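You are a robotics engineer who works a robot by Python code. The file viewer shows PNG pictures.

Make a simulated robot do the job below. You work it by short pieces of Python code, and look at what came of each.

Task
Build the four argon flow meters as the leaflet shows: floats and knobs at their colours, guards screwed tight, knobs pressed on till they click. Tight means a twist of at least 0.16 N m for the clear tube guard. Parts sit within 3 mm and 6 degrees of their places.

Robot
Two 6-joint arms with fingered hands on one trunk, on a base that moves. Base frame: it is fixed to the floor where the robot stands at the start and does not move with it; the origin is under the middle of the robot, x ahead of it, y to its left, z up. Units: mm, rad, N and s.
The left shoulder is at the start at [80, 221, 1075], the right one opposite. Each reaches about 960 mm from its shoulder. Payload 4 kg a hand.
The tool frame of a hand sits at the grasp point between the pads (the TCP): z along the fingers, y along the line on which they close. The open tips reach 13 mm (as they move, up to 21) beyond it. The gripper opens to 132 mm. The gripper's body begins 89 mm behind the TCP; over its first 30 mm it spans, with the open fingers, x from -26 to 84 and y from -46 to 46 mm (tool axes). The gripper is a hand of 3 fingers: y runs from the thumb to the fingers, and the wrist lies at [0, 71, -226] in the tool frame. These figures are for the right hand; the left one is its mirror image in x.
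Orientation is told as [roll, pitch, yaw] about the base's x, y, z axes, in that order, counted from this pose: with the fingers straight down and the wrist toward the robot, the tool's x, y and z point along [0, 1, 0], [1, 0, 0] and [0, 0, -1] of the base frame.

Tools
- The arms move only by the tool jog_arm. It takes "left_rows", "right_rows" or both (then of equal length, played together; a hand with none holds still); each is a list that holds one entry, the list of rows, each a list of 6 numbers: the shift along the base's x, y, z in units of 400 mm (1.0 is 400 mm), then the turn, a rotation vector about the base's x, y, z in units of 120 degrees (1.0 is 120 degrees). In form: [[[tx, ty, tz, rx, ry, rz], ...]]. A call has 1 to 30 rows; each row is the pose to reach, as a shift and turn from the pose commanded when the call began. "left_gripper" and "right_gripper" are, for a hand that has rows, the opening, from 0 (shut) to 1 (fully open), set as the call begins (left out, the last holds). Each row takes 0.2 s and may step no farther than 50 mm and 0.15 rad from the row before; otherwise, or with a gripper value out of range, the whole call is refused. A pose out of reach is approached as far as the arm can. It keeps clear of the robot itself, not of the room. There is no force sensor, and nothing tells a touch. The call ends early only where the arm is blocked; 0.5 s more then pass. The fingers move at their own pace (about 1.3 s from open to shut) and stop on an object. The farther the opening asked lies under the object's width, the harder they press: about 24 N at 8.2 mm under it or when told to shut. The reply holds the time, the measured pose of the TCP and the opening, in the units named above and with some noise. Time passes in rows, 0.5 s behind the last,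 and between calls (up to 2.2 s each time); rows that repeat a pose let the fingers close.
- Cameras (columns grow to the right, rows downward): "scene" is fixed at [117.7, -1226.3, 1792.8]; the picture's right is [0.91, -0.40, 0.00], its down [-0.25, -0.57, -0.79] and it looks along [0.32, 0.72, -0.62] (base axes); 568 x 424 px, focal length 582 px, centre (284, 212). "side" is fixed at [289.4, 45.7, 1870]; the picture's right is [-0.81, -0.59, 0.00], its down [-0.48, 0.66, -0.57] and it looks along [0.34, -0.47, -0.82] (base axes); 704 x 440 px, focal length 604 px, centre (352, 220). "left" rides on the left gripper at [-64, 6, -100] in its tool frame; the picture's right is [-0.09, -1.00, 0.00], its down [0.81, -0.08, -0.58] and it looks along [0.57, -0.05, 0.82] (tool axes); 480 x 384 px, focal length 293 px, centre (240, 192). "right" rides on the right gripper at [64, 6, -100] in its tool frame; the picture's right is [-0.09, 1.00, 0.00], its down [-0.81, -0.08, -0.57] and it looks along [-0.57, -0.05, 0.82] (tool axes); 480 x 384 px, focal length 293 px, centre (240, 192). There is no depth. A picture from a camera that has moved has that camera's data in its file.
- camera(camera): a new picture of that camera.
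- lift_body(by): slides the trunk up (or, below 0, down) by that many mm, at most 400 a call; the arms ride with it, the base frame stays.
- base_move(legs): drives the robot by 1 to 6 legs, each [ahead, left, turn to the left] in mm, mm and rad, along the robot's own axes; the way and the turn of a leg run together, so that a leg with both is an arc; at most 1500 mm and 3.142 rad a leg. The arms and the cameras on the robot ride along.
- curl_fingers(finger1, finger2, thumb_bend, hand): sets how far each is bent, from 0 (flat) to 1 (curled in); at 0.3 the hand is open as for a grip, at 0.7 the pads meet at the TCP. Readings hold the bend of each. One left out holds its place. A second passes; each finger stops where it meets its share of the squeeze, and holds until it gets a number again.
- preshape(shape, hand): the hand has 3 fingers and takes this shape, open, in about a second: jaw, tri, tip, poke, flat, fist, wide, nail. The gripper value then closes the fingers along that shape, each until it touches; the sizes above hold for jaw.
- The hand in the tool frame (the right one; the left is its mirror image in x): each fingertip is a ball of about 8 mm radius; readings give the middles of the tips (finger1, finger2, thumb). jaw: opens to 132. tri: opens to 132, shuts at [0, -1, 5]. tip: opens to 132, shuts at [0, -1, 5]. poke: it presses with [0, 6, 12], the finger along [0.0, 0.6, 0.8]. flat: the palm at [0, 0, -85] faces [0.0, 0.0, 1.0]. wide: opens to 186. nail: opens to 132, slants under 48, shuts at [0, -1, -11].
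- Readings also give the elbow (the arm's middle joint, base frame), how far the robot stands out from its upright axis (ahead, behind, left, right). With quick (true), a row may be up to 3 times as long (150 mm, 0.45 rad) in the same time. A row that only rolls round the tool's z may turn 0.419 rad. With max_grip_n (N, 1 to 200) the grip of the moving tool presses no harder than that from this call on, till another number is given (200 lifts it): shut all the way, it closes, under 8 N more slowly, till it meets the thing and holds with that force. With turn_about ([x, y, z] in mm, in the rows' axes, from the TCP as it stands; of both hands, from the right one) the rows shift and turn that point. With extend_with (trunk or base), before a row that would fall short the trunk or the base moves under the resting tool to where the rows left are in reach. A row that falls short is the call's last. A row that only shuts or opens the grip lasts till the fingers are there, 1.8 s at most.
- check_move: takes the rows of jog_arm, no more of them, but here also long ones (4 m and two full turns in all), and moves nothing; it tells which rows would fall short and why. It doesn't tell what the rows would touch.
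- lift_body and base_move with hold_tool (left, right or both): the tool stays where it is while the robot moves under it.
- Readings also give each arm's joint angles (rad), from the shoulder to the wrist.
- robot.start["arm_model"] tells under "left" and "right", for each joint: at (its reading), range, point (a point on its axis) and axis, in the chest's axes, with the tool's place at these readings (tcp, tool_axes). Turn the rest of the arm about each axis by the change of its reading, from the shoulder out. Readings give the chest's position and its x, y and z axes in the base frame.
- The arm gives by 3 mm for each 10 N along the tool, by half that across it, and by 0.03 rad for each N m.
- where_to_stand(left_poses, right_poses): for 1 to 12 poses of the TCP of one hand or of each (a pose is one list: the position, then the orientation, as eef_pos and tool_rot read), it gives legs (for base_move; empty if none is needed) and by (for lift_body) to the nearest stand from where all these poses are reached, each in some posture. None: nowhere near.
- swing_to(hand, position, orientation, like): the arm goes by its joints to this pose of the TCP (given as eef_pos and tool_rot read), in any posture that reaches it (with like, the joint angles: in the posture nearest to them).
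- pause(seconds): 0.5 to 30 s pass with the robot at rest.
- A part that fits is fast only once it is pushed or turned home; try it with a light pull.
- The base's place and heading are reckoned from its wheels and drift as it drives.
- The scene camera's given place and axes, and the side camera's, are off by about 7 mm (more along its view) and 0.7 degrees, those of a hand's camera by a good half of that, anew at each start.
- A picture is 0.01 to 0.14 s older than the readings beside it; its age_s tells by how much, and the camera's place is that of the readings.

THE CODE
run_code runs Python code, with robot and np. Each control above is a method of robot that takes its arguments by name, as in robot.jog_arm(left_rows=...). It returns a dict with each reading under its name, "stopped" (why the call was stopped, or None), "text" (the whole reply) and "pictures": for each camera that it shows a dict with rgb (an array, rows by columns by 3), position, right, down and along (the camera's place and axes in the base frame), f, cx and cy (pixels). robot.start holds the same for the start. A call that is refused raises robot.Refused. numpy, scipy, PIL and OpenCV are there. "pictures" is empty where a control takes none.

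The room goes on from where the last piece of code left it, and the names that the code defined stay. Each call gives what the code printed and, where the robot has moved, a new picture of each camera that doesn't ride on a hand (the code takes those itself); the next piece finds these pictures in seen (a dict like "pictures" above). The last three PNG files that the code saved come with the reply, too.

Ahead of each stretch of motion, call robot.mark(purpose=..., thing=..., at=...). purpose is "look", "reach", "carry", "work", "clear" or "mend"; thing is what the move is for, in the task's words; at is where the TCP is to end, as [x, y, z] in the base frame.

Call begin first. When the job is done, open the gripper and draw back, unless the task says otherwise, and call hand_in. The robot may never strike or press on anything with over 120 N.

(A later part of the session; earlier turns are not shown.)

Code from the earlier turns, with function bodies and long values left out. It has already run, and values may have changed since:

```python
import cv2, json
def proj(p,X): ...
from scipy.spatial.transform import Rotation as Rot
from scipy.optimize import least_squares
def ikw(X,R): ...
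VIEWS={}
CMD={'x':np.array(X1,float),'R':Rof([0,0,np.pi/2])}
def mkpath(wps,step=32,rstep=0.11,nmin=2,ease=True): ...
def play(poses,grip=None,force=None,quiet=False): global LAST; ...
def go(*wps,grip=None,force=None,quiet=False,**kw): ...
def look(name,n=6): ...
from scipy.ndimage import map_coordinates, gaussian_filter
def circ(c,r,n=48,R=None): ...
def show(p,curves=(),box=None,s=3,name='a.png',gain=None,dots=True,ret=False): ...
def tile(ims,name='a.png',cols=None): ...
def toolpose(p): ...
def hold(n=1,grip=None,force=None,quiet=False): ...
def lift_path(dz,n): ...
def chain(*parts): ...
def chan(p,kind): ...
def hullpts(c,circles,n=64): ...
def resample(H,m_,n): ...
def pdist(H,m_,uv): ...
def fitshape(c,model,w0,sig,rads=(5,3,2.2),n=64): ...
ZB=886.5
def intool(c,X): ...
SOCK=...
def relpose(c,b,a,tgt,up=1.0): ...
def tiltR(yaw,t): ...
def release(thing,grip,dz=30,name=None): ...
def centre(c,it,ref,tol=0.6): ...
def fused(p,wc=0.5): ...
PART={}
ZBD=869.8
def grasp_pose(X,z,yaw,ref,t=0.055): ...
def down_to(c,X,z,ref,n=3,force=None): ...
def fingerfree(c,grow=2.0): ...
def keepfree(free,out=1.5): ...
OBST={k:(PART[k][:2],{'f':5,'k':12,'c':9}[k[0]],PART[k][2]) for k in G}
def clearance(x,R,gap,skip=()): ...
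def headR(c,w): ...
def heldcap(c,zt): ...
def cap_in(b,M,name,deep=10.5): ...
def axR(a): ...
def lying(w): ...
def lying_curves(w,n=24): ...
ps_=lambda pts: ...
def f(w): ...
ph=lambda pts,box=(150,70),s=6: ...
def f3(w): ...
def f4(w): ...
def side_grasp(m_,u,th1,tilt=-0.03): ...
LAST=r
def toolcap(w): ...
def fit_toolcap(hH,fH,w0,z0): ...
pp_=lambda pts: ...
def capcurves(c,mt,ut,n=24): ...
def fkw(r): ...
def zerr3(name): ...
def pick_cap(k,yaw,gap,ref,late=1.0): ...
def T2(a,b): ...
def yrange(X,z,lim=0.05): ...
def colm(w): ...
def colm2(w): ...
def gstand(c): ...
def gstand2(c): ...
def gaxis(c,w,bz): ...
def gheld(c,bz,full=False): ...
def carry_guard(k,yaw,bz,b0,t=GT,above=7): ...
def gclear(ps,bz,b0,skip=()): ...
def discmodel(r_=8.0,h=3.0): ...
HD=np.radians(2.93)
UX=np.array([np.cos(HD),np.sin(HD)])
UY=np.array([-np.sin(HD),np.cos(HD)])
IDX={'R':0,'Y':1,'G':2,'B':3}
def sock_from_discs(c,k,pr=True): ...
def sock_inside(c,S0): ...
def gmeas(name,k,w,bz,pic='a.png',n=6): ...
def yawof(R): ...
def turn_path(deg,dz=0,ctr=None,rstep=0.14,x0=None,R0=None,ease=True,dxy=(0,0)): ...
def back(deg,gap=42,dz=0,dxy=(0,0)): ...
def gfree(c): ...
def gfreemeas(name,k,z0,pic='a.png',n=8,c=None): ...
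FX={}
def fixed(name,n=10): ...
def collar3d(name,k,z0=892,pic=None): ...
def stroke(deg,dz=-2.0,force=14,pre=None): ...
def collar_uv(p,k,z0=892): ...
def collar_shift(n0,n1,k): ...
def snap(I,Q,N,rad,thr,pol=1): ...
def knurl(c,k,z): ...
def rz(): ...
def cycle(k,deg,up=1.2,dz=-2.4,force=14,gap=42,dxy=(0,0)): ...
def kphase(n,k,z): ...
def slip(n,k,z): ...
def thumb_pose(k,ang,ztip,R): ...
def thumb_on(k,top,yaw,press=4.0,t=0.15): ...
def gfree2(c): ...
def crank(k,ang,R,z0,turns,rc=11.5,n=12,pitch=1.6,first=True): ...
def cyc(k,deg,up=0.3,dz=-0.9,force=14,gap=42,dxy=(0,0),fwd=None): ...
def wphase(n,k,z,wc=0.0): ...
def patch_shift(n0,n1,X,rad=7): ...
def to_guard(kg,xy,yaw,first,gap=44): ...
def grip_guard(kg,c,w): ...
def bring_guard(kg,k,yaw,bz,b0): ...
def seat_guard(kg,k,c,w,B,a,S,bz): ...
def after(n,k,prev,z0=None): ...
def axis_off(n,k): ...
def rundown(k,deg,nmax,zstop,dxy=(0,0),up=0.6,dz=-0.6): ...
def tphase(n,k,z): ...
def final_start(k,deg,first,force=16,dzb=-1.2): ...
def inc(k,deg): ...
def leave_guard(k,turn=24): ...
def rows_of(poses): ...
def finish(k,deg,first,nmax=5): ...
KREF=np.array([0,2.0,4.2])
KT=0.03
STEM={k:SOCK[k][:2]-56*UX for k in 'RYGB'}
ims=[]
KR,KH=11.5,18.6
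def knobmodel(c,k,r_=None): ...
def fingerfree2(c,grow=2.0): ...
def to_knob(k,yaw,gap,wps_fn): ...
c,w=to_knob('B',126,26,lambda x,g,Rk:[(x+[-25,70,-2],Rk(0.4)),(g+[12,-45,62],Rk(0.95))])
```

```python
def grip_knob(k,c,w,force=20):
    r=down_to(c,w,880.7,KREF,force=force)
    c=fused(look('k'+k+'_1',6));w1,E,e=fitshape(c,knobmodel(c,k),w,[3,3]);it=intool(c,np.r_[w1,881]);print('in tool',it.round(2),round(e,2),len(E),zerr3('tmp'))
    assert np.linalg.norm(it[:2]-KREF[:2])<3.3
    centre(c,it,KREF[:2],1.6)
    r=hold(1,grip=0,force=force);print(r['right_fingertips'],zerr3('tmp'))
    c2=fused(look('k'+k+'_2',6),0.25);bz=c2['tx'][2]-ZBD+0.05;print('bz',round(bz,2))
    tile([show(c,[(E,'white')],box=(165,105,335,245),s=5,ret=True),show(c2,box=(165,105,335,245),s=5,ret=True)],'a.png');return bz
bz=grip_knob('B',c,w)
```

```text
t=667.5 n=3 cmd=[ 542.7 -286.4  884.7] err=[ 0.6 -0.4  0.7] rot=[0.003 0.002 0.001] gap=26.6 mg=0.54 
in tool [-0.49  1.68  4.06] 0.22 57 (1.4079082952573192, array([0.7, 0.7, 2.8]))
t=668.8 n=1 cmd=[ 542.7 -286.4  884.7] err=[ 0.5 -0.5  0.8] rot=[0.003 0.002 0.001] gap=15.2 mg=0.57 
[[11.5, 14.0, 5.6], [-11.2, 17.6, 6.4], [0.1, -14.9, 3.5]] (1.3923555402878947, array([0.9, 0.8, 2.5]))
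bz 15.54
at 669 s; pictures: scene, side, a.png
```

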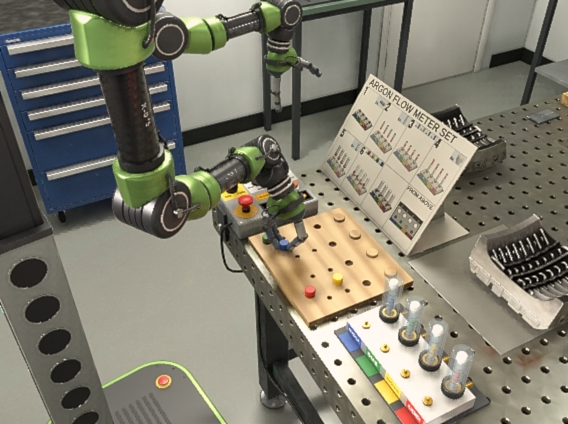

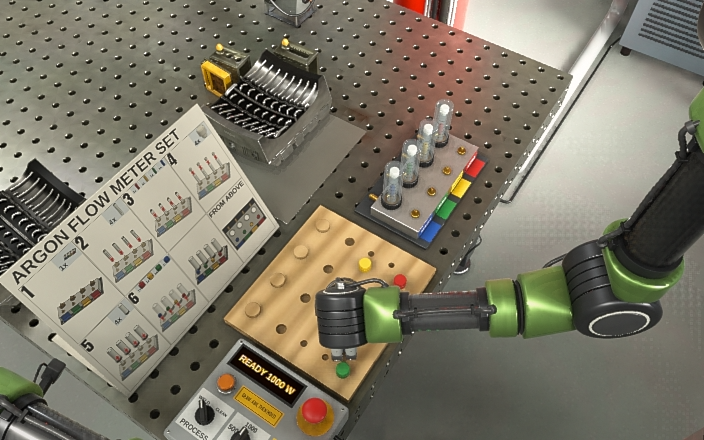

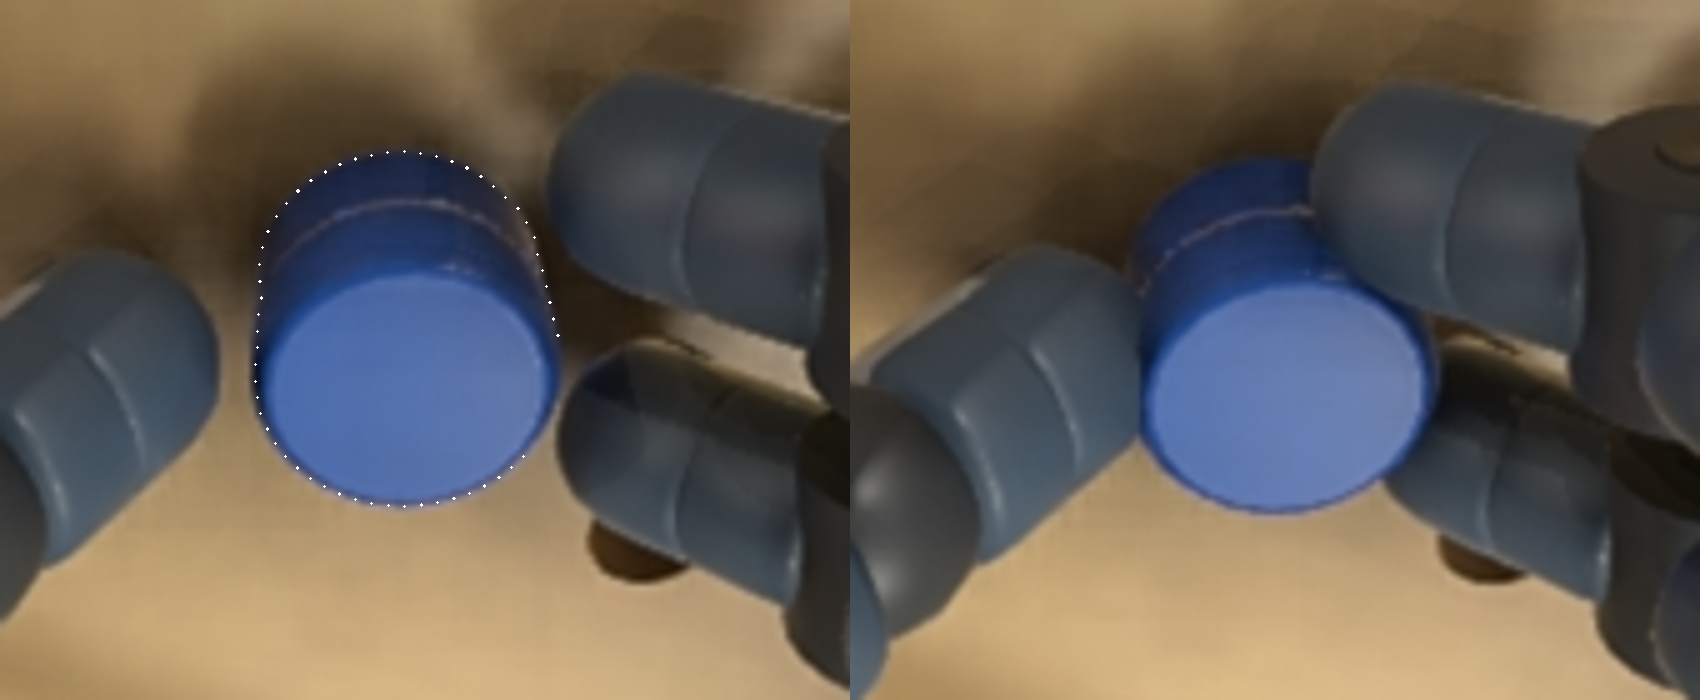

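```python
KN={'R':'red knob','Y':'yellow knob','G':'green knob','B':'blue knob'};ZST=899.5
def kpose(c,w,bz):
    R=headR(c,w);t=c['tx']+c['tR']@np.r_[w[:2],bz-KH];return t,R[:,2],R
def heldknob(c,k,bz):
    kf=keepfree(fingerfree2(c,1.5),2.0)
    def m_(w):
        t,d,R=kpose(c,w,bz)
        return [([(t,KR-1.2,R),(t+1.2*d,KR,R),(t+(KH-0.8)*d,KR,R)],k,1,15,kf),([(t,KR-1.2,R)],'gray',0,5,lambda Q,N:kf(Q,N)&(N[:,1]<-0.5))]
    return m_
def discfit(c,X0,keep=None,n=64):
    kf=keepfree(fingerfree2(c));kp=(lambda Q,N:kf(Q,N)&keep(Q,N)) if keep else kf
    return fitshape(c,lambda w:[([(np.r_[w[:2],ZB],8.6,None),(np.r_[w[:2],ZB+4.2],8.6,None)],'brass',1,20,kp)],X0,[3,3],rads=(5,3,2.2),n=n)
def knob_meas(name,k,w0,bz,c=None):
    c=c or fused(look(name,8));w,E,e=fitshape(c,heldknob(c,k,bz),w0,[1.5,1.5,4,4],rads=(5,3.5,2.5,2.2));t,d,R=kpose(c,w,bz);b=t+KH*d
    print(name,'knob',w.round(2),round(e,2),len(E),'bottom',b.round(2),'axis',(-d).round(3));return c,w,b,-d,E
def bring_knob(k,bz,w0,front=0):
    R=tiltR(93,KT);x=CMD['x'].copy();T=np.r_[STEM[k],ZST+34]-R@np.r_[w0[:2],bz];del OBST['k'+k]
    robot.mark(purpose='carry',thing=KN[k],at=[float(T[0]),float(T[1]),float(ZB+4+bz)])
    rv=Rot.from_matrix(R@CMD['R'].T).as_rotvec();Rk=lambda f_,R0_=CMD['R']:Rot.from_rotvec(f_*rv).as_matrix()@R0_
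    ym=min(x[1]-45,-505);wps=[(x+[0,-14,42],Rk(0.12)),(np.array([0.5*(x[0]+T[0])-5 if x[1]<-400 else T[0]-16,ym,T[2]+2]),Rk(1.0))]+([(T+[-12,34,2],R)] if T[1]<-620 else [])+[(T,R)]
    ps=chain(lambda:lift_path(12,2),lambda:mkpath(wps,step=34,rstep=0.11));cl=min(clearance(a_,b_,15) for a_,b_ in ps[2:]);mg=min(ikw(*p_)[1] for p_ in ps);print(len(ps),'clear',cl,'margin',round(mg,2));assert cl[0]>5
    r=play(ps);print(r['right_fingertips'])
c,w,b,a,E=knob_meas('kB_2','B',[-1,3,3,0],bz,c=fused(VIEWS['kB_2'],0.25))
bring_knob('B',bz,w)
c,w,b,a,E=knob_meas('kB_3','B',w,bz)
D={};Es=[E]
for j in 'BG':
    D[j],E1,e=discfit(c,STEM[j],(lambda Q,N:N[:,1]<0.45) if j=='B' else None);Es.append(E1);print(j,D[j].round(2),len(E1),round(e,2))
print(D['B']-D['G'],66*UY)
tile([show(c,[(np.vstack(Es),'red')],box=(60,60,340,260),s=3.5,ret=True),show(c,[(np.vstack(Es),'red'),(circ(np.r_[D['B'],ZST],3,16),'cyan')],box=(200,85,300,215),s=6,ret=True)],'a.png')
```

```text
kB_2 knob [-1.77  4.03  9.44  3.1 ] 0.15 45 bottom [ 541.87 -283.44  869.93] axis [-0.011  0.067  0.998]
14 clear (20.2, 'tB') margin 0.38
t=672.5 n=14 cmd=[ 588.4 -588.6  948.9] err=[-0.9 -0.1  0.3] rot=[ 0.    -0.002 -0.001] gap=16.4 mg=0.38 
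[[12.9, 13.2, 3.7], [-12.2, 17.4, 4.9], [0.1, -14.9, 3.5]]
kB_3 knob [-1.99  2.98  4.92 -0.12] 0.12 42 bottom [ 589.64 -586.52  933.51] axis [-0.004  0.018  1.   ]
B [ 591.28 -583.07] 33 0.09
G [ 594.77 -649.74] 64 0.31
[-3.49401945 66.66952699] [-3.37364685 65.91372017]
at 673 s; pictures: scene, side, a.png
```

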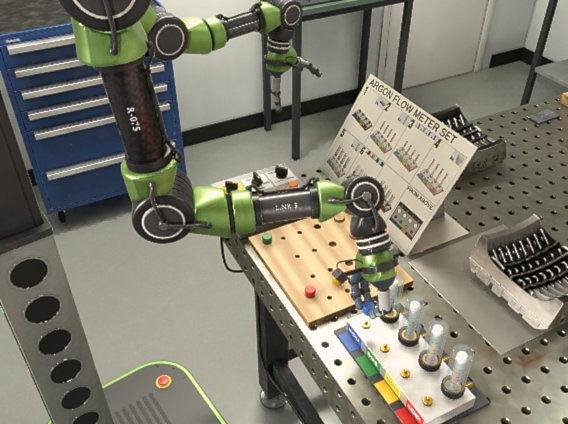

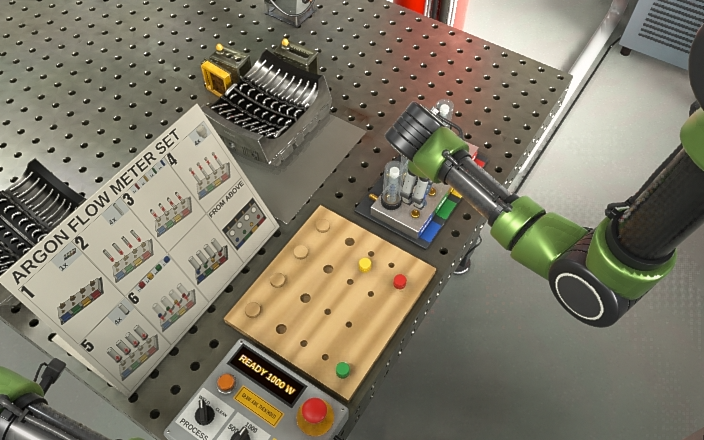

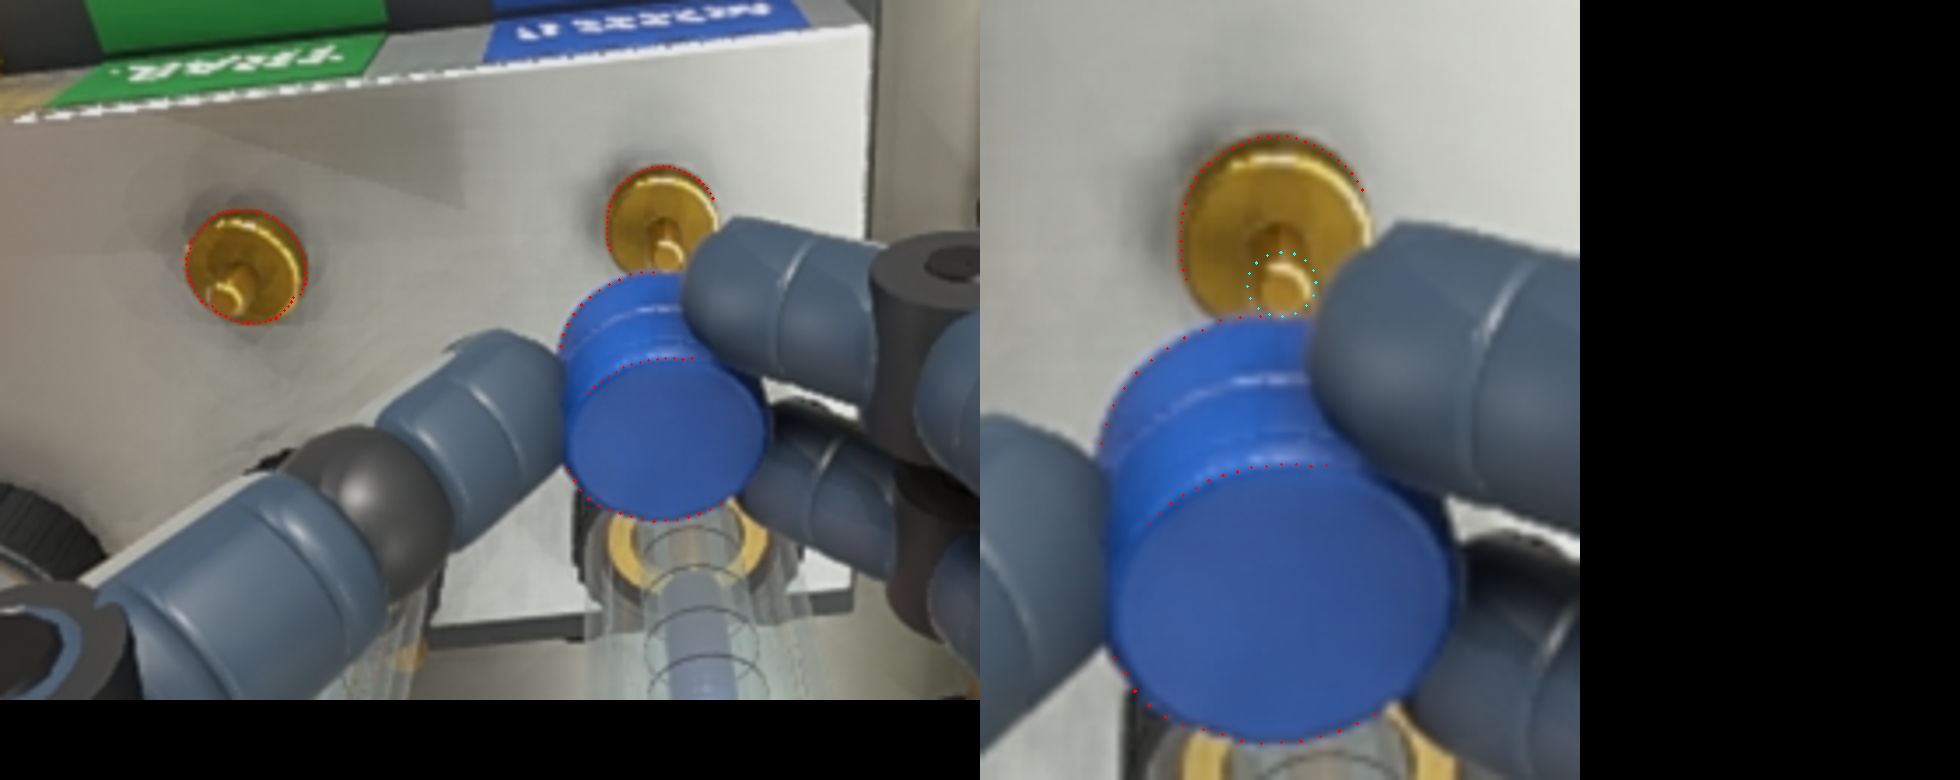

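```python
def discs_joint(c,js,own=None,zsig=3,z0=888.3,rh=(8.6,4.2),rhs=(0.001,0.001)):
    kf=keepfree(fingerfree2(c))
    def m_(w):
        u=np.array([-np.sin(HD+w[3]/100),np.cos(HD+w[3]/100)]);out=[]
        for j in js:
            X=w[:2]+(IDX[j]-IDX[js[0]])*66*u;kp=(lambda Q,N:kf(Q,N)&(N[:,1]<0.4)) if j==own else kf
            out.append(([(np.r_[X,w[2]],w[4],None),(np.r_[X,w[2]+w[5]-0.6],w[4],None),(np.r_[X,w[2]+w[5]],w[4]-0.6,None)],'brass',1,20,kp))
        return out
    return fitshape(c,m_,[*STEM[js[0]],z0,0,*rh],[3,3,zsig,0.5,*rhs],rads=(5,3,2.2))
wj,E1,e=discs_joint(c,'BG','B',rh=(8.6,4.6),rhs=(0.5,1));print(wj.round(2),e,len(E1))
for n_,js in(('g4_3','RYG'),('g3_3','YGB'),('g2_3','GB'),('g4_4','YR'),('G10c','GY'),('Y9c','YR')):
    w_,E_,e_=discs_joint(fused(VIEWS[n_]),js,rh=(8.6,4.6),rhs=(0.3,0.3));print(n_,w_.round(2),round(e_,2),len(E_))
ims=[]
for j,o in(('B',0),('G',-66)):
    X=wj[:2]+o*np.array([-np.sin(HD+wj[3]/100),np.cos(HD+wj[3]/100)]);uv=proj(c,np.r_[X,895][None])[0]
    ims.append(show(c,[(E1,'white'),(circ(np.r_[X,wj[2]+13],2.5,16),'cyan'),(circ(np.r_[X,wj[2]+15],2.5,16),'red'),(circ(np.r_[X,wj[2]+wj[5]],2.5,12),'lime')],box=(uv[0]-24,uv[1]-24,uv[0]+24,uv[1]+24),s=18,ret=True))
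tile(ims,'a.png')
```

```text
[ 590.69 -583.1   888.14   -0.      8.58    5.47] 0.11672786186712299 97
g4_3 [ 6.0018e+02 -7.8103e+02  8.8977e+02 -2.0000e-02  8.4300e+00  4.7300e+00] 0.1 153
g3_3 [ 5.9682e+02 -7.1651e+02  8.8939e+02  8.0000e-02  8.3800e+00  4.6200e+00] 0.09 128
g2_3 [ 5.9343e+02 -6.5002e+02  8.8855e+02  2.2000e-01  8.2000e+00  5.8300e+00] 0.14 117
g4_4 [ 5.9654e+02 -7.1632e+02  8.8949e+02  8.0000e-02  8.5400e+00  4.6500e+00] 0.14 97
G10c [ 5.9325e+02 -6.4987e+02  8.8800e+02 -3.9000e-01  8.4200e+00  6.0000e+00] 0.17 122
Y9c [ 5.9691e+02 -7.1625e+02  8.8777e+02 -4.7000e-01  8.3400e+00  6.2500e+00] 0.19 121
at 673 s; pictures: a.png
```

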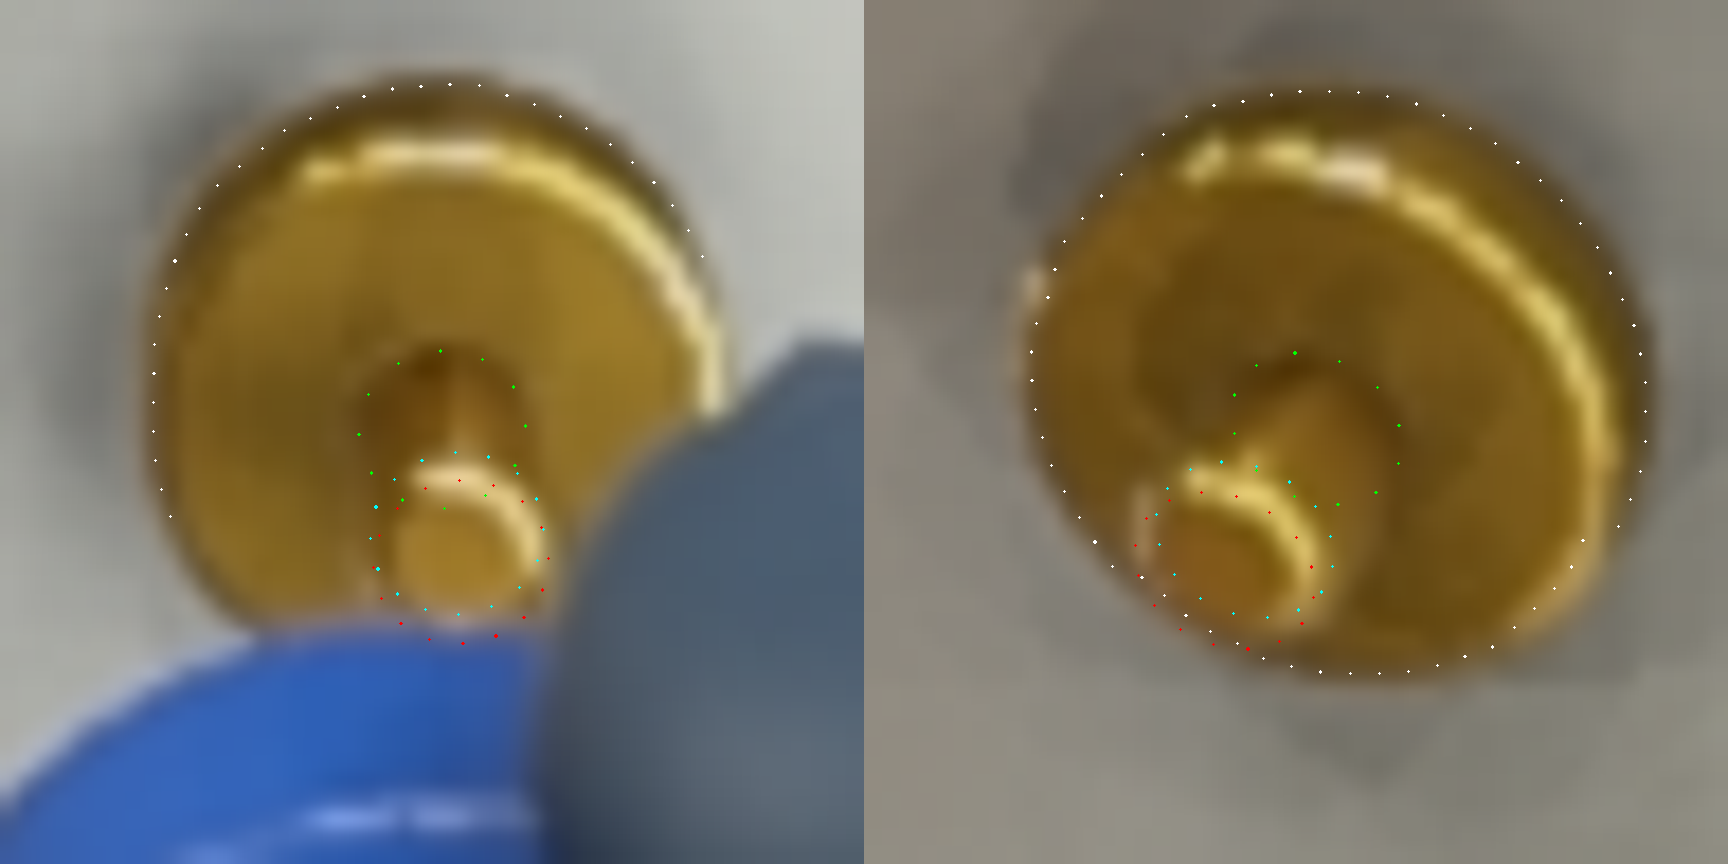

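```python
ZB2=888.5;ZST=902.4
go(relpose(c,b,a,np.r_[wj[:2]+[-0.2,0],ZST+2.6],up=0.8),step=14)
def knob_vs_stem(name,k,w,bz,js,pic='a.png'):
    c,w,b,a,E=knob_meas(name,k,w,bz)
    kf=keepfree(fingerfree2(c));t,d,R=kpose(c,w,bz);Hk=hullpts(c,[(t,KR+0.9,R),(t+KH*d,KR+0.9,R)])[0].astype(np.float32)
    out_=lambda Q:np.array([cv2.pointPolygonTest(Hk,(float(q[0]),float(q[1])),False)<0 for q in Q])
    def m_(v):
        u=np.array([-np.sin(HD+v[3]/100),np.cos(HD+v[3]/100)]);o=[]
        for j in js:
            X=v[:2]+(IDX[j]-IDX[k])*66*u
            o.append(([(np.r_[X,v[2]],8.58,None),(np.r_[X,v[2]+4.7],8.58,None),(np.r_[X,v[2]+5.3],8.0,None)],'brass',1,20,lambda Q,N:kf(Q,N)&out_(Q)))
        return o
    v,E1,e=fitshape(c,m_,[*STEM[k],ZB2,0],[3,3,0.8,0.3],rads=(5,3,2.2),n=80);S=np.r_[v[:2],v[2]+13.9]
    print('   stem',v.round(2),len(E1),round(e,2),'b-stem',(b-S).round(2))
    if pic: tile([show(c,[(E,'red'),(E1,'red')],box=(40,70,320,250),s=3.5,ret=True),show(c,[(E,'red'),(E1,'red'),(circ(S,2.5,12),'cyan'),(circ(b,2.5,12),'yellow')],box=(200,105,300,215),s=6,ret=True)],pic)
    return c,w,b,a,S
c,w,b,a,S=knob_vs_stem('kB_4','B',w,bz,'BG')
```

```text
t=673.6 n=3 cmd=[ 589.3 -585.5  920.4] err=[-0.9  0.7  0.5] rot=[-0.     0.004 -0.002] gap=16.4 mg=0.61 
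kB_4 knob [-1.91  3.01  4.24  2.59] 0.1 30 bottom [ 589.82 -582.11  905.28] axis [ 0.03 -0.    1.  ]
   stem [ 5.8904e+02 -5.8332e+02  8.8716e+02  2.0000e-02] 104 0.19 b-stem [0.78 1.21 4.22]
at 674 s; pictures: scene, side, a.png
```

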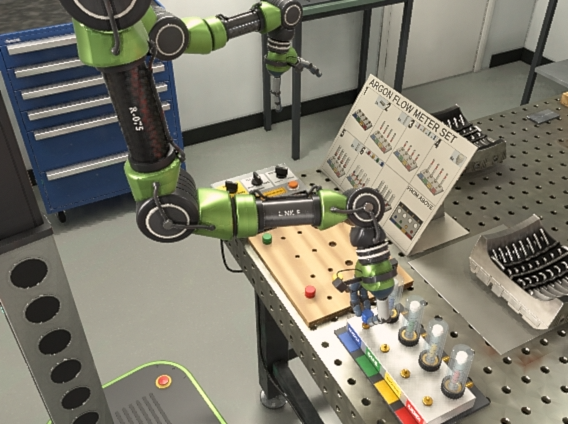

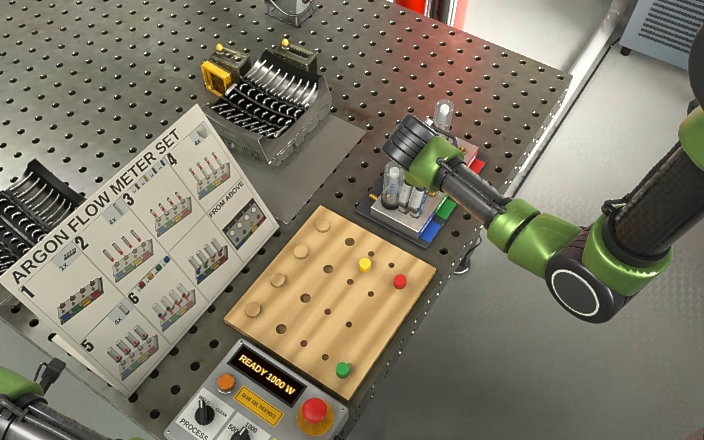

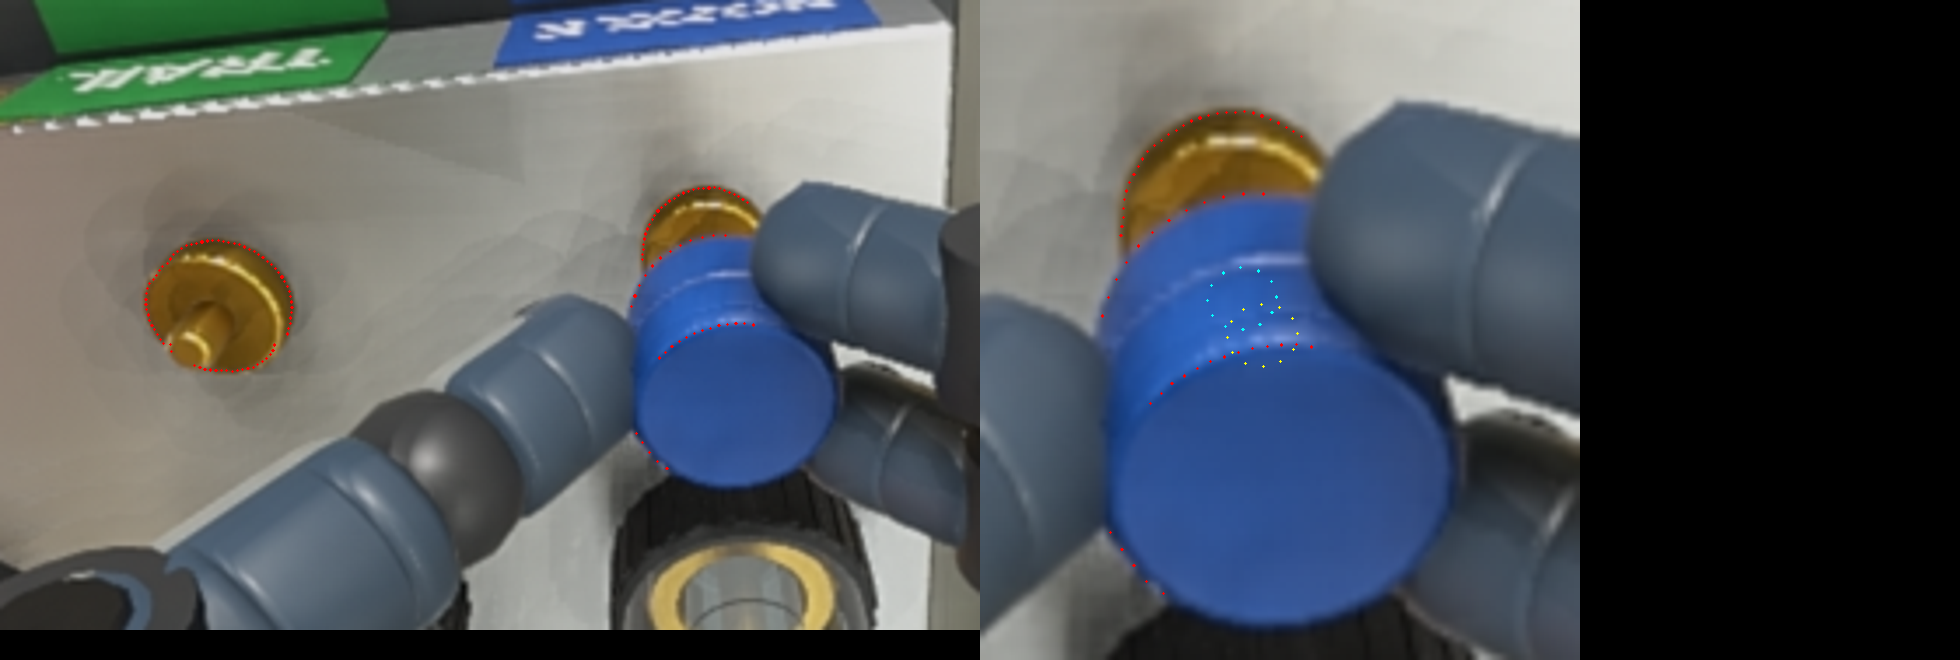

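```python
x=CMD['x']+[-1.1,-1.2,0];R=CMD['R'];h_=3.6;X0=x.copy()
r=play([(x+[0,0,dz],R) for dz in(-0.3*h_,-0.75*h_,-h_-1.5,-h_-4)]);print(zerr3('tmp'),r['right_fingertips'])
c,w5,b,a,S=knob_vs_stem('kB_5','B',w,bz,'BG')
```

```text
t=674.8 n=4 cmd=[ 588.2 -586.7  912.8] err=[-1.4 -0.2  0. ] rot=[ 0.     0.002 -0.002] gap=16.4 mg=0.66 
(0.46750267346768243, array([0.4, 0. , 1. ])) [[12.9, 13.2, 3.7], [-12.2, 17.4, 4.9], [0.1, -14.9, 3.5]]
kB_5 knob [-1.99  3.01  5.43  1.33] 0.14 36 bottom [ 589.02 -584.04  897.45] axis [0.016 0.011 1.   ]
   stem [ 5.8869e+02 -5.8393e+02  8.8860e+02  4.8000e-01] 82 0.18 b-stem [ 0.33 -0.11 -5.06]
at 675 s; pictures: scene, side, a.png
```

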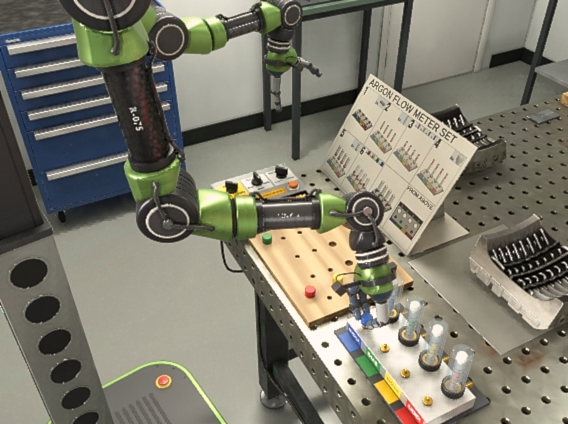

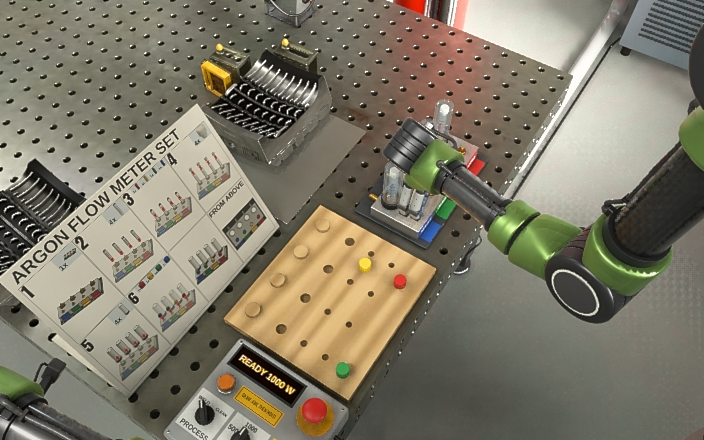

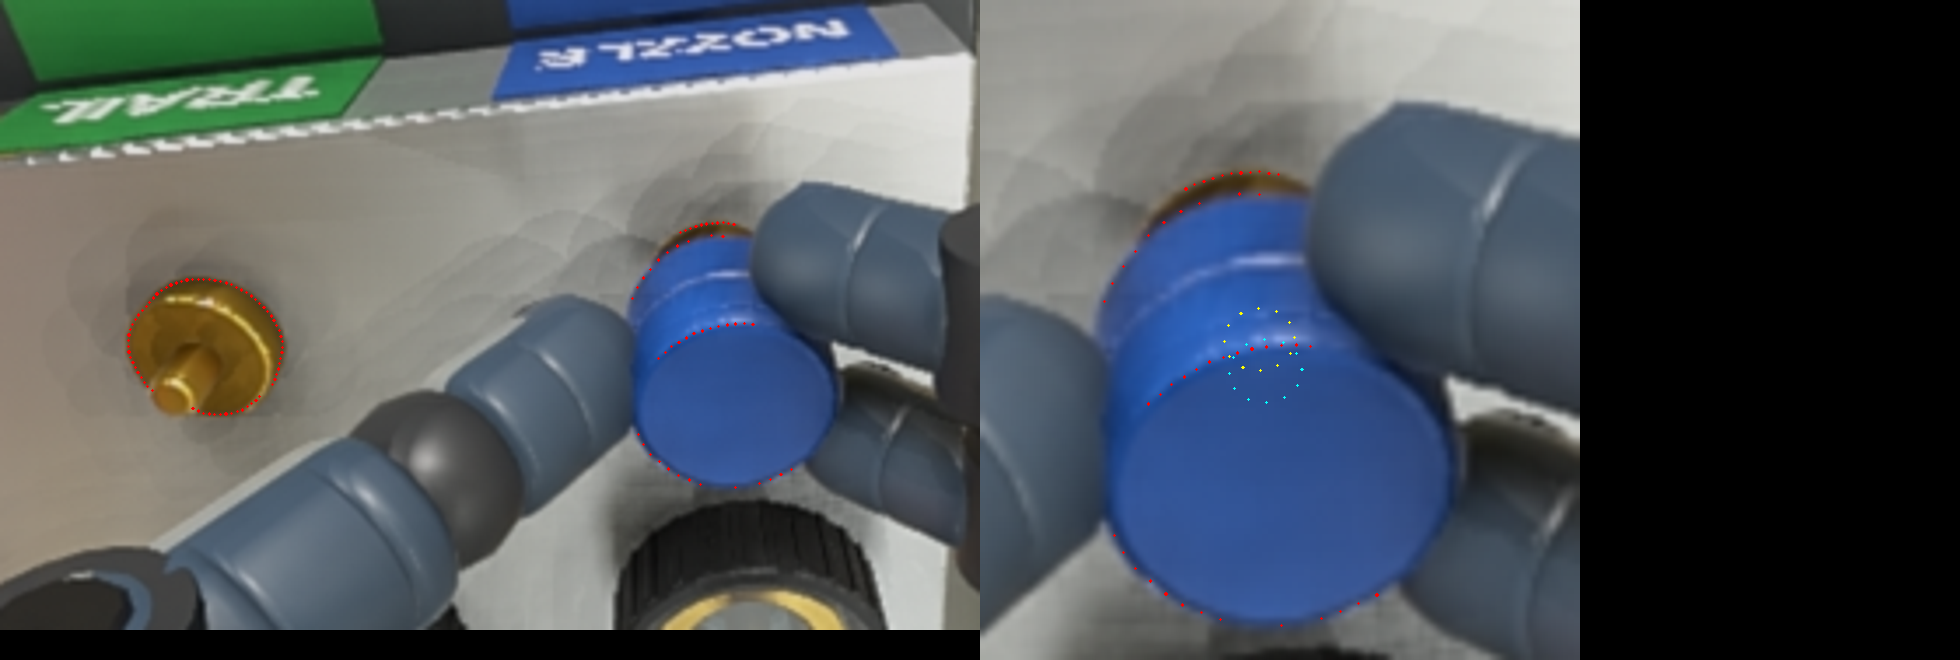

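```python
robot.mark(purpose='work',thing='blue knob',at=(CMD['x']+[0,0,-4]).tolist())
def knob_z(n,k):
    "knob's height from both fixed cameras"
    F=FX[n];w=np.r_[STEM[k],895.];Es=[];cs=lambda v:[(v+[0,0,0.8],KR,None),(v+[0,0,KH-1.2],KR,None),(v+[0,0,KH],KR-1.2,None)]
    for rad in(3,2,2):
        Es=[]
        for p in F.values():
            I=gaussian_filter(chan(p,k),0.4);Q,N=resample(*hullpts(p,cs(w)),40);U,ok=snap(I,Q,N,rad,25,1);Es.append(U[ok])
        s=least_squares(lambda v:np.concatenate([pdist(*hullpts(p,cs(v)),U)/0.2 for p,U in zip(F.values(),Es) if len(U)]+[(v[:2]-STEM[k])/1.0]),w,loss='cauchy');w=s.x
    return w.round(2),[len(U) for U in Es]
def kstate(name,k,w,bz,js):
    c=fused(look(name,8),0.0);v=[toolpose(VIEWS[name])[0][2],LAST['right_eef_pos'][2],fkw(LAST)[0][2]-1.5]
    kf=keepfree(fingerfree2(c,1.5),2.0)
    def m_(q): return heldknob(c,k,q[4])(q[:4])
    q,E,e=fitshape(c,m_,[*w,bz],[0.25,0.3,3,3,3],rads=(5,3.5,2.5,2.2))
    print(name,'cmd z',round(CMD['x'][2],1),'hand z',np.round(v,1),'press N~',round((np.mean(v)-CMD['x'][2])/0.3),'knob in hand',q.round(2),'bottom z',round(np.mean(v)-q[4],2),np.round(LAST['right_fingertips'],0).tolist());return c,q
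c,q=kstate('kB_5b','B',w5,bz,'BG');ims=[show(c,box=(90,110,300,220),s=4,ret=True)]
x=CMD['x'].copy();R=CMD['R']
play([(x+[0,0,dz],R) for dz in(-3,-6.5)]);c,q=kstate('kB_6','B',w5,bz,'BG');ims.append(show(c,box=(90,110,300,220),s=4,ret=True))
tile(ims,'a.png')
```

```text
kB_5b cmd z 912.8 hand z [913.1 912.8 912.3] press N~ 0 knob in hand [-0.88  3.18  4.4   1.85 13.67] bottom z 899.06 [[13.0, 13.0, 4.0], [-12.0, 17.0, 5.0], [0.0, -15.0, 4.0]]
t=675.7 n=2 cmd=[ 588.2 -586.7  906.3] err=[-2.5 -1.   1. ] rot=[ 0.     0.002 -0.002] gap=16.4 mg=0.68 
kB_6 cmd z 906.3 hand z [908.  907.3 907.9] press N~ 5 knob in hand [-1.07  3.1   5.16 -2.46 14.14] bottom z 893.6 [[13.0, 13.0, 4.0], [-12.0, 17.0, 5.0], [0.0, -15.0, 4.0]]
at 676 s; pictures: scene, side, a.png
```

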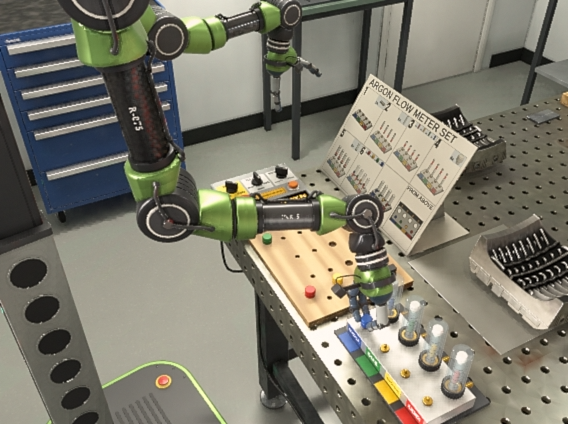

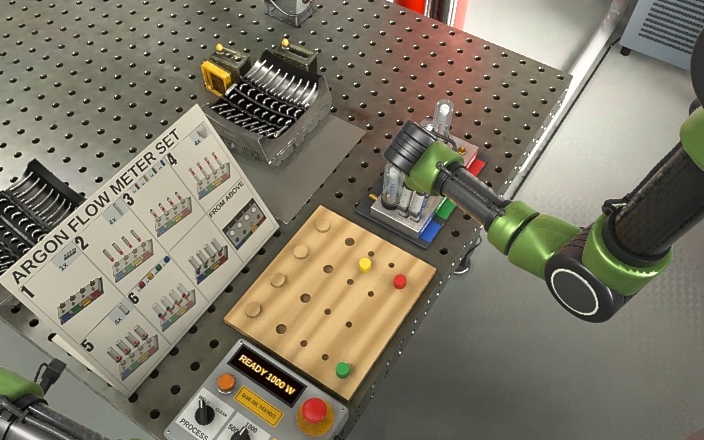

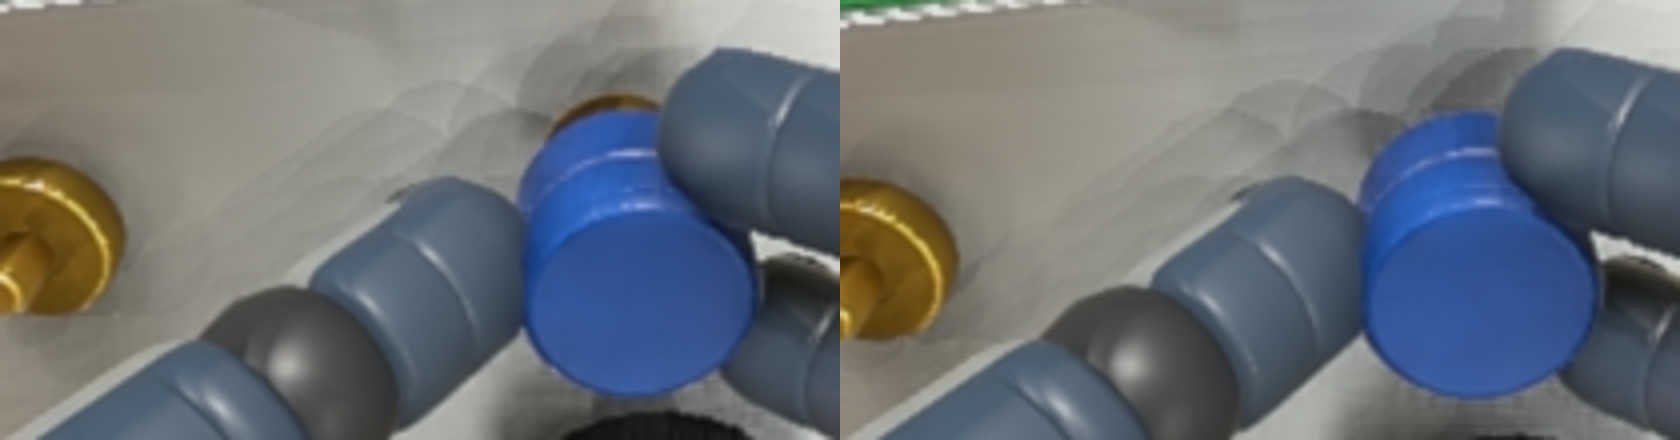

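```python
def kgauge(name,k,w,bz,j):
    c=fused(VIEWS[name],0.0);kf=keepfree(fingerfree2(c))
    q,E,e=fitshape(c,heldknob(c,k,bz),w,[2,2,2,1.5],rads=(5,3.5,2.5,2.2));t,d,R=kpose(c,q,bz);mid=t+0.4*KH*d
    v,E1,e1=fitshape(c,lambda v:[([(np.r_[v,ZB2],8.58,None),(np.r_[v,ZB2+4.7],8.58,None),(np.r_[v,ZB2+5.3],8.0,None)],'brass',1,20,kf)],STEM[j],[3,3],rads=(6,4,2.2),n=80)
    S=v+(IDX[k]-IDX[j])*66*UY;o=np.array(c['position']);u=mid-o;s=((S-o[:2])@u[:2])/(u[:2]@u[:2]);return round(float(o[2]+s*u[2]-0.6*KH),2),q.round(1).tolist()
print([kgauge(n_,'B',w5,bz,'G') for n_ in('kB_5b','kB_6')])
play([(x+[0,0,dz],R) for dz in(-9.5,-12.5)]);c,q=kstate('kB_7','B',w5,bz,'BG');print(kgauge('kB_7','B',w5,bz,'G'))
tile([ims[-1],show(c,box=(90,110,300,220),s=4,ret=True)],'a.png')
```

```text
[(897.71, [-2.0, 3.0, 5.4, 1.4]), (892.94, [-1.9, 2.9, 5.7, -2.4])]
t=676.5 n=2 cmd=[ 588.2 -586.7  900.3] err=[-1.  -0.5  8.2] rot=[-0.006 -0.002 -0.002] gap=16.8 mg=0.70 
kB_7 cmd z 900.3 hand z [906.6 908.5 907.4] press N~ 24 knob in hand [-0.9   3.23  4.81 -2.41 13.04] bottom z 894.46 [[13.0, 13.0, 4.0], [-12.0, 17.0, 4.0], [0.0, -15.0, 4.0]]
(892.94, [-2.3, 2.9, 5.3, -1.3])
at 677 s; pictures: scene, side, a.png
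```

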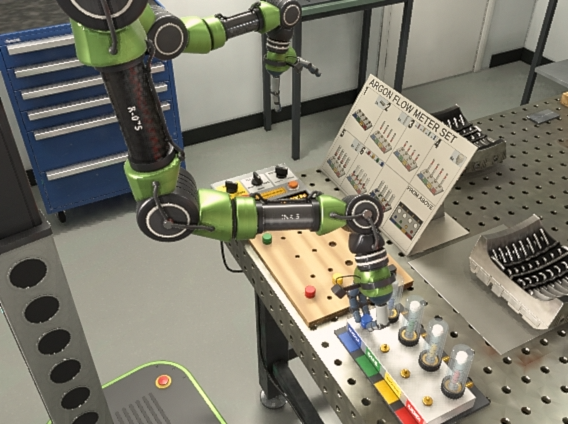

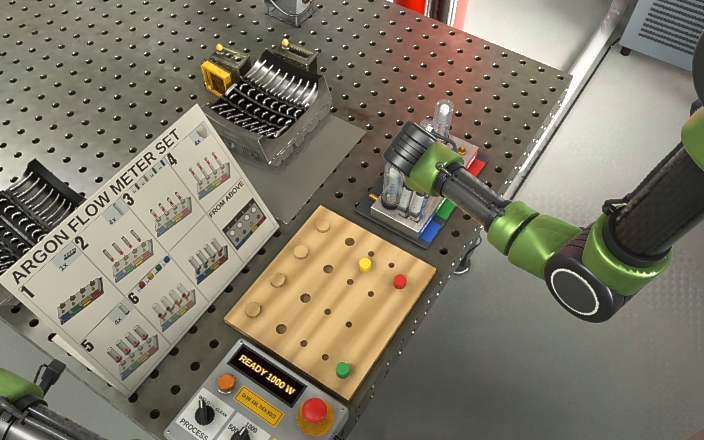

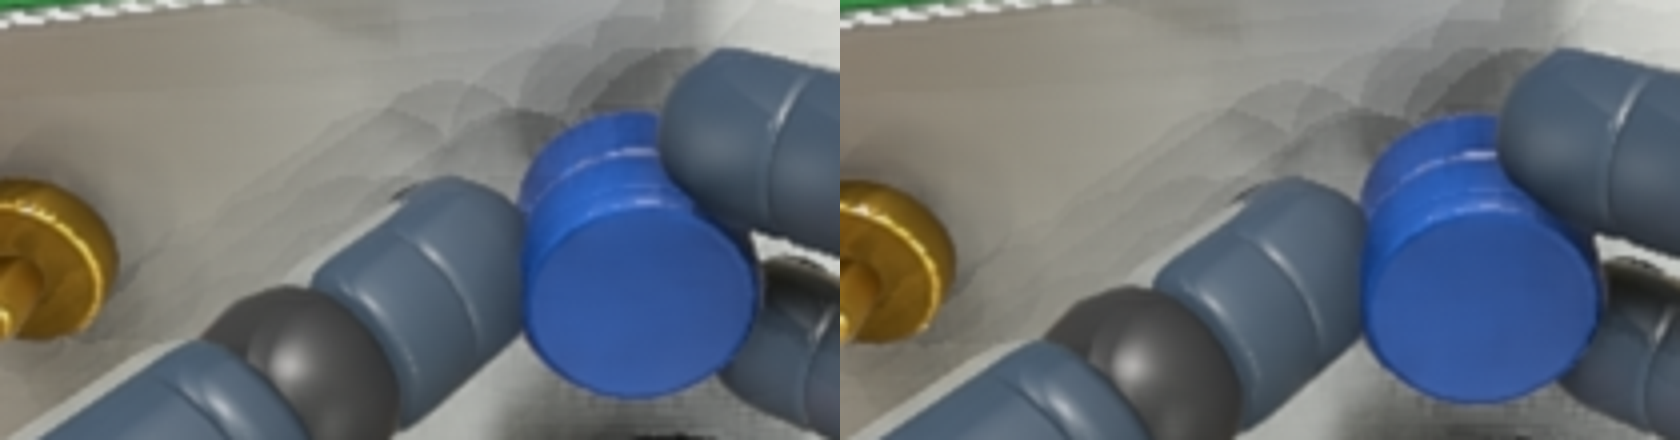

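```python
zc=907.6
play([(np.r_[x[:2],z_],R) for z_ in(905.5,zc+1.2,zc+2.6)]);c,q=kstate('kB_8','B',w5,bz,'BG');print(kgauge('kB_8','B',w5,bz,'G'))
tile([ims[-1],show(c,box=(90,110,300,220),s=4,ret=True)],'a.png')
```

```text
t=677.5 n=3 cmd=[ 588.2 -586.7  910.2] err=[-0.5 -0.  -1.8] rot=[ 0.001  0.003 -0.001] gap=15.2 mg=0.69 
kB_8 cmd z 910.2 hand z [910.5 908.4 909.4] press N~ -3 knob in hand [-1.37  3.15  4.49 -2.25 14.94] bottom z 894.51 [[12.0, 12.0, 5.0], [-12.0, 17.0, 5.0], [0.0, -15.0, 4.0]]
(893.17, [-1.7, 3.1, 4.9, -2.3])
at 678 s; pictures: scene, side, a.png
```

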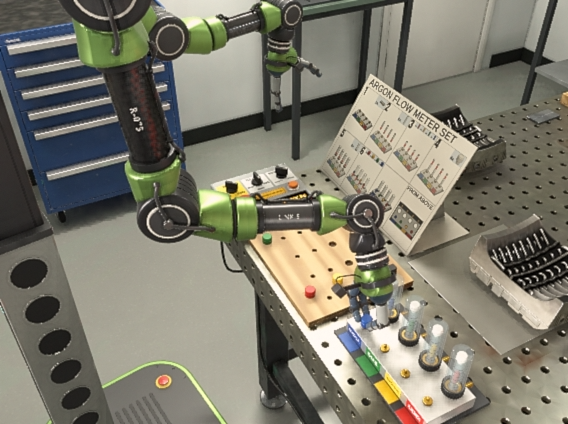

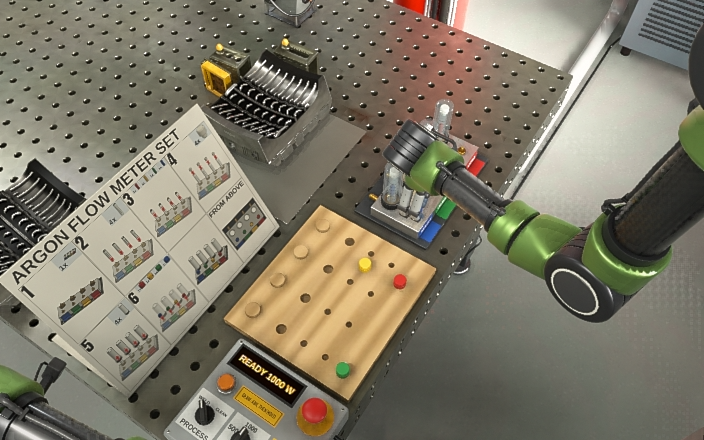

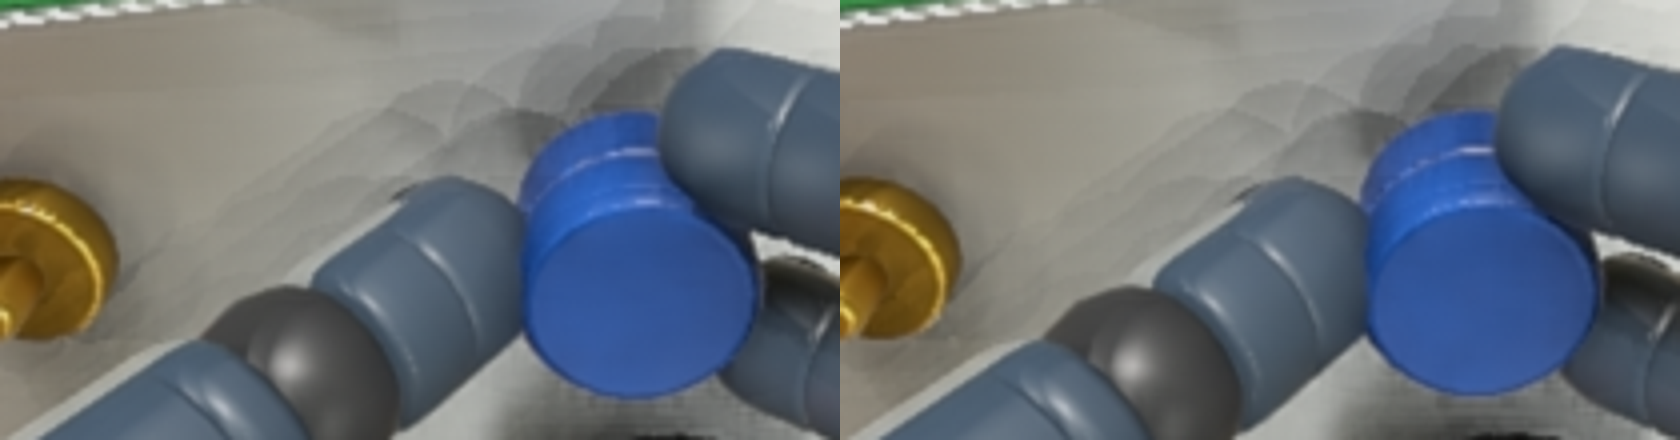

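```python
p=release('blue knob',26,dz=28,name='kB_9');OBST['nB']=(STEM['B'].copy(),11.7,912.0)
fixed('kB_9');print(knob_z('kB_9','B'),kgauge('kB_8','B',w5,bz,'G'))
OBST['estop']=(np.array([498.,-150.]),19,938)
for i,xb in enumerate(range(470,680,20)): OBST[f'box{i}']=(np.array([xb,-170.+(xb-470)*0.04]),21,906)
show(p,box=(60,60,360,260),s=3,name='b.png')
c,w=to_knob('G',112,26,lambda x,g,Rk:[(x+[-18,70,2],Rk(0.15)),(g+[10,-50,50],Rk(1.0))])
```

```text
t=679.5 n=4 cmd=[ 588.2 -586.7  938.2] err=[-0.5 -0.8  0.5] rot=[-0.002  0.    -0.002] gap=25.3 mg=0.61 
(array([ 589.03, -584.33,  892.87]), [28, 22]) (893.17, [-1.7, 3.1, 4.9, -2.3])
13 clear (10.1, 'kG') margin 0.28
t=682.9 n=13 cmd=[ 515.7 -246.2  907.9] err=[0.  1.8 1.9] rot=[ 0.002  0.001 -0.001] gap=25.3 mg=0.28 
[ 514.44 -245.29] 0.37 63 shift [-0.4 -1.1] (1.982031744289922, array([1.8, 1.9, 2.3]))
at 683 s; pictures: scene, side, b.png, a.png
```

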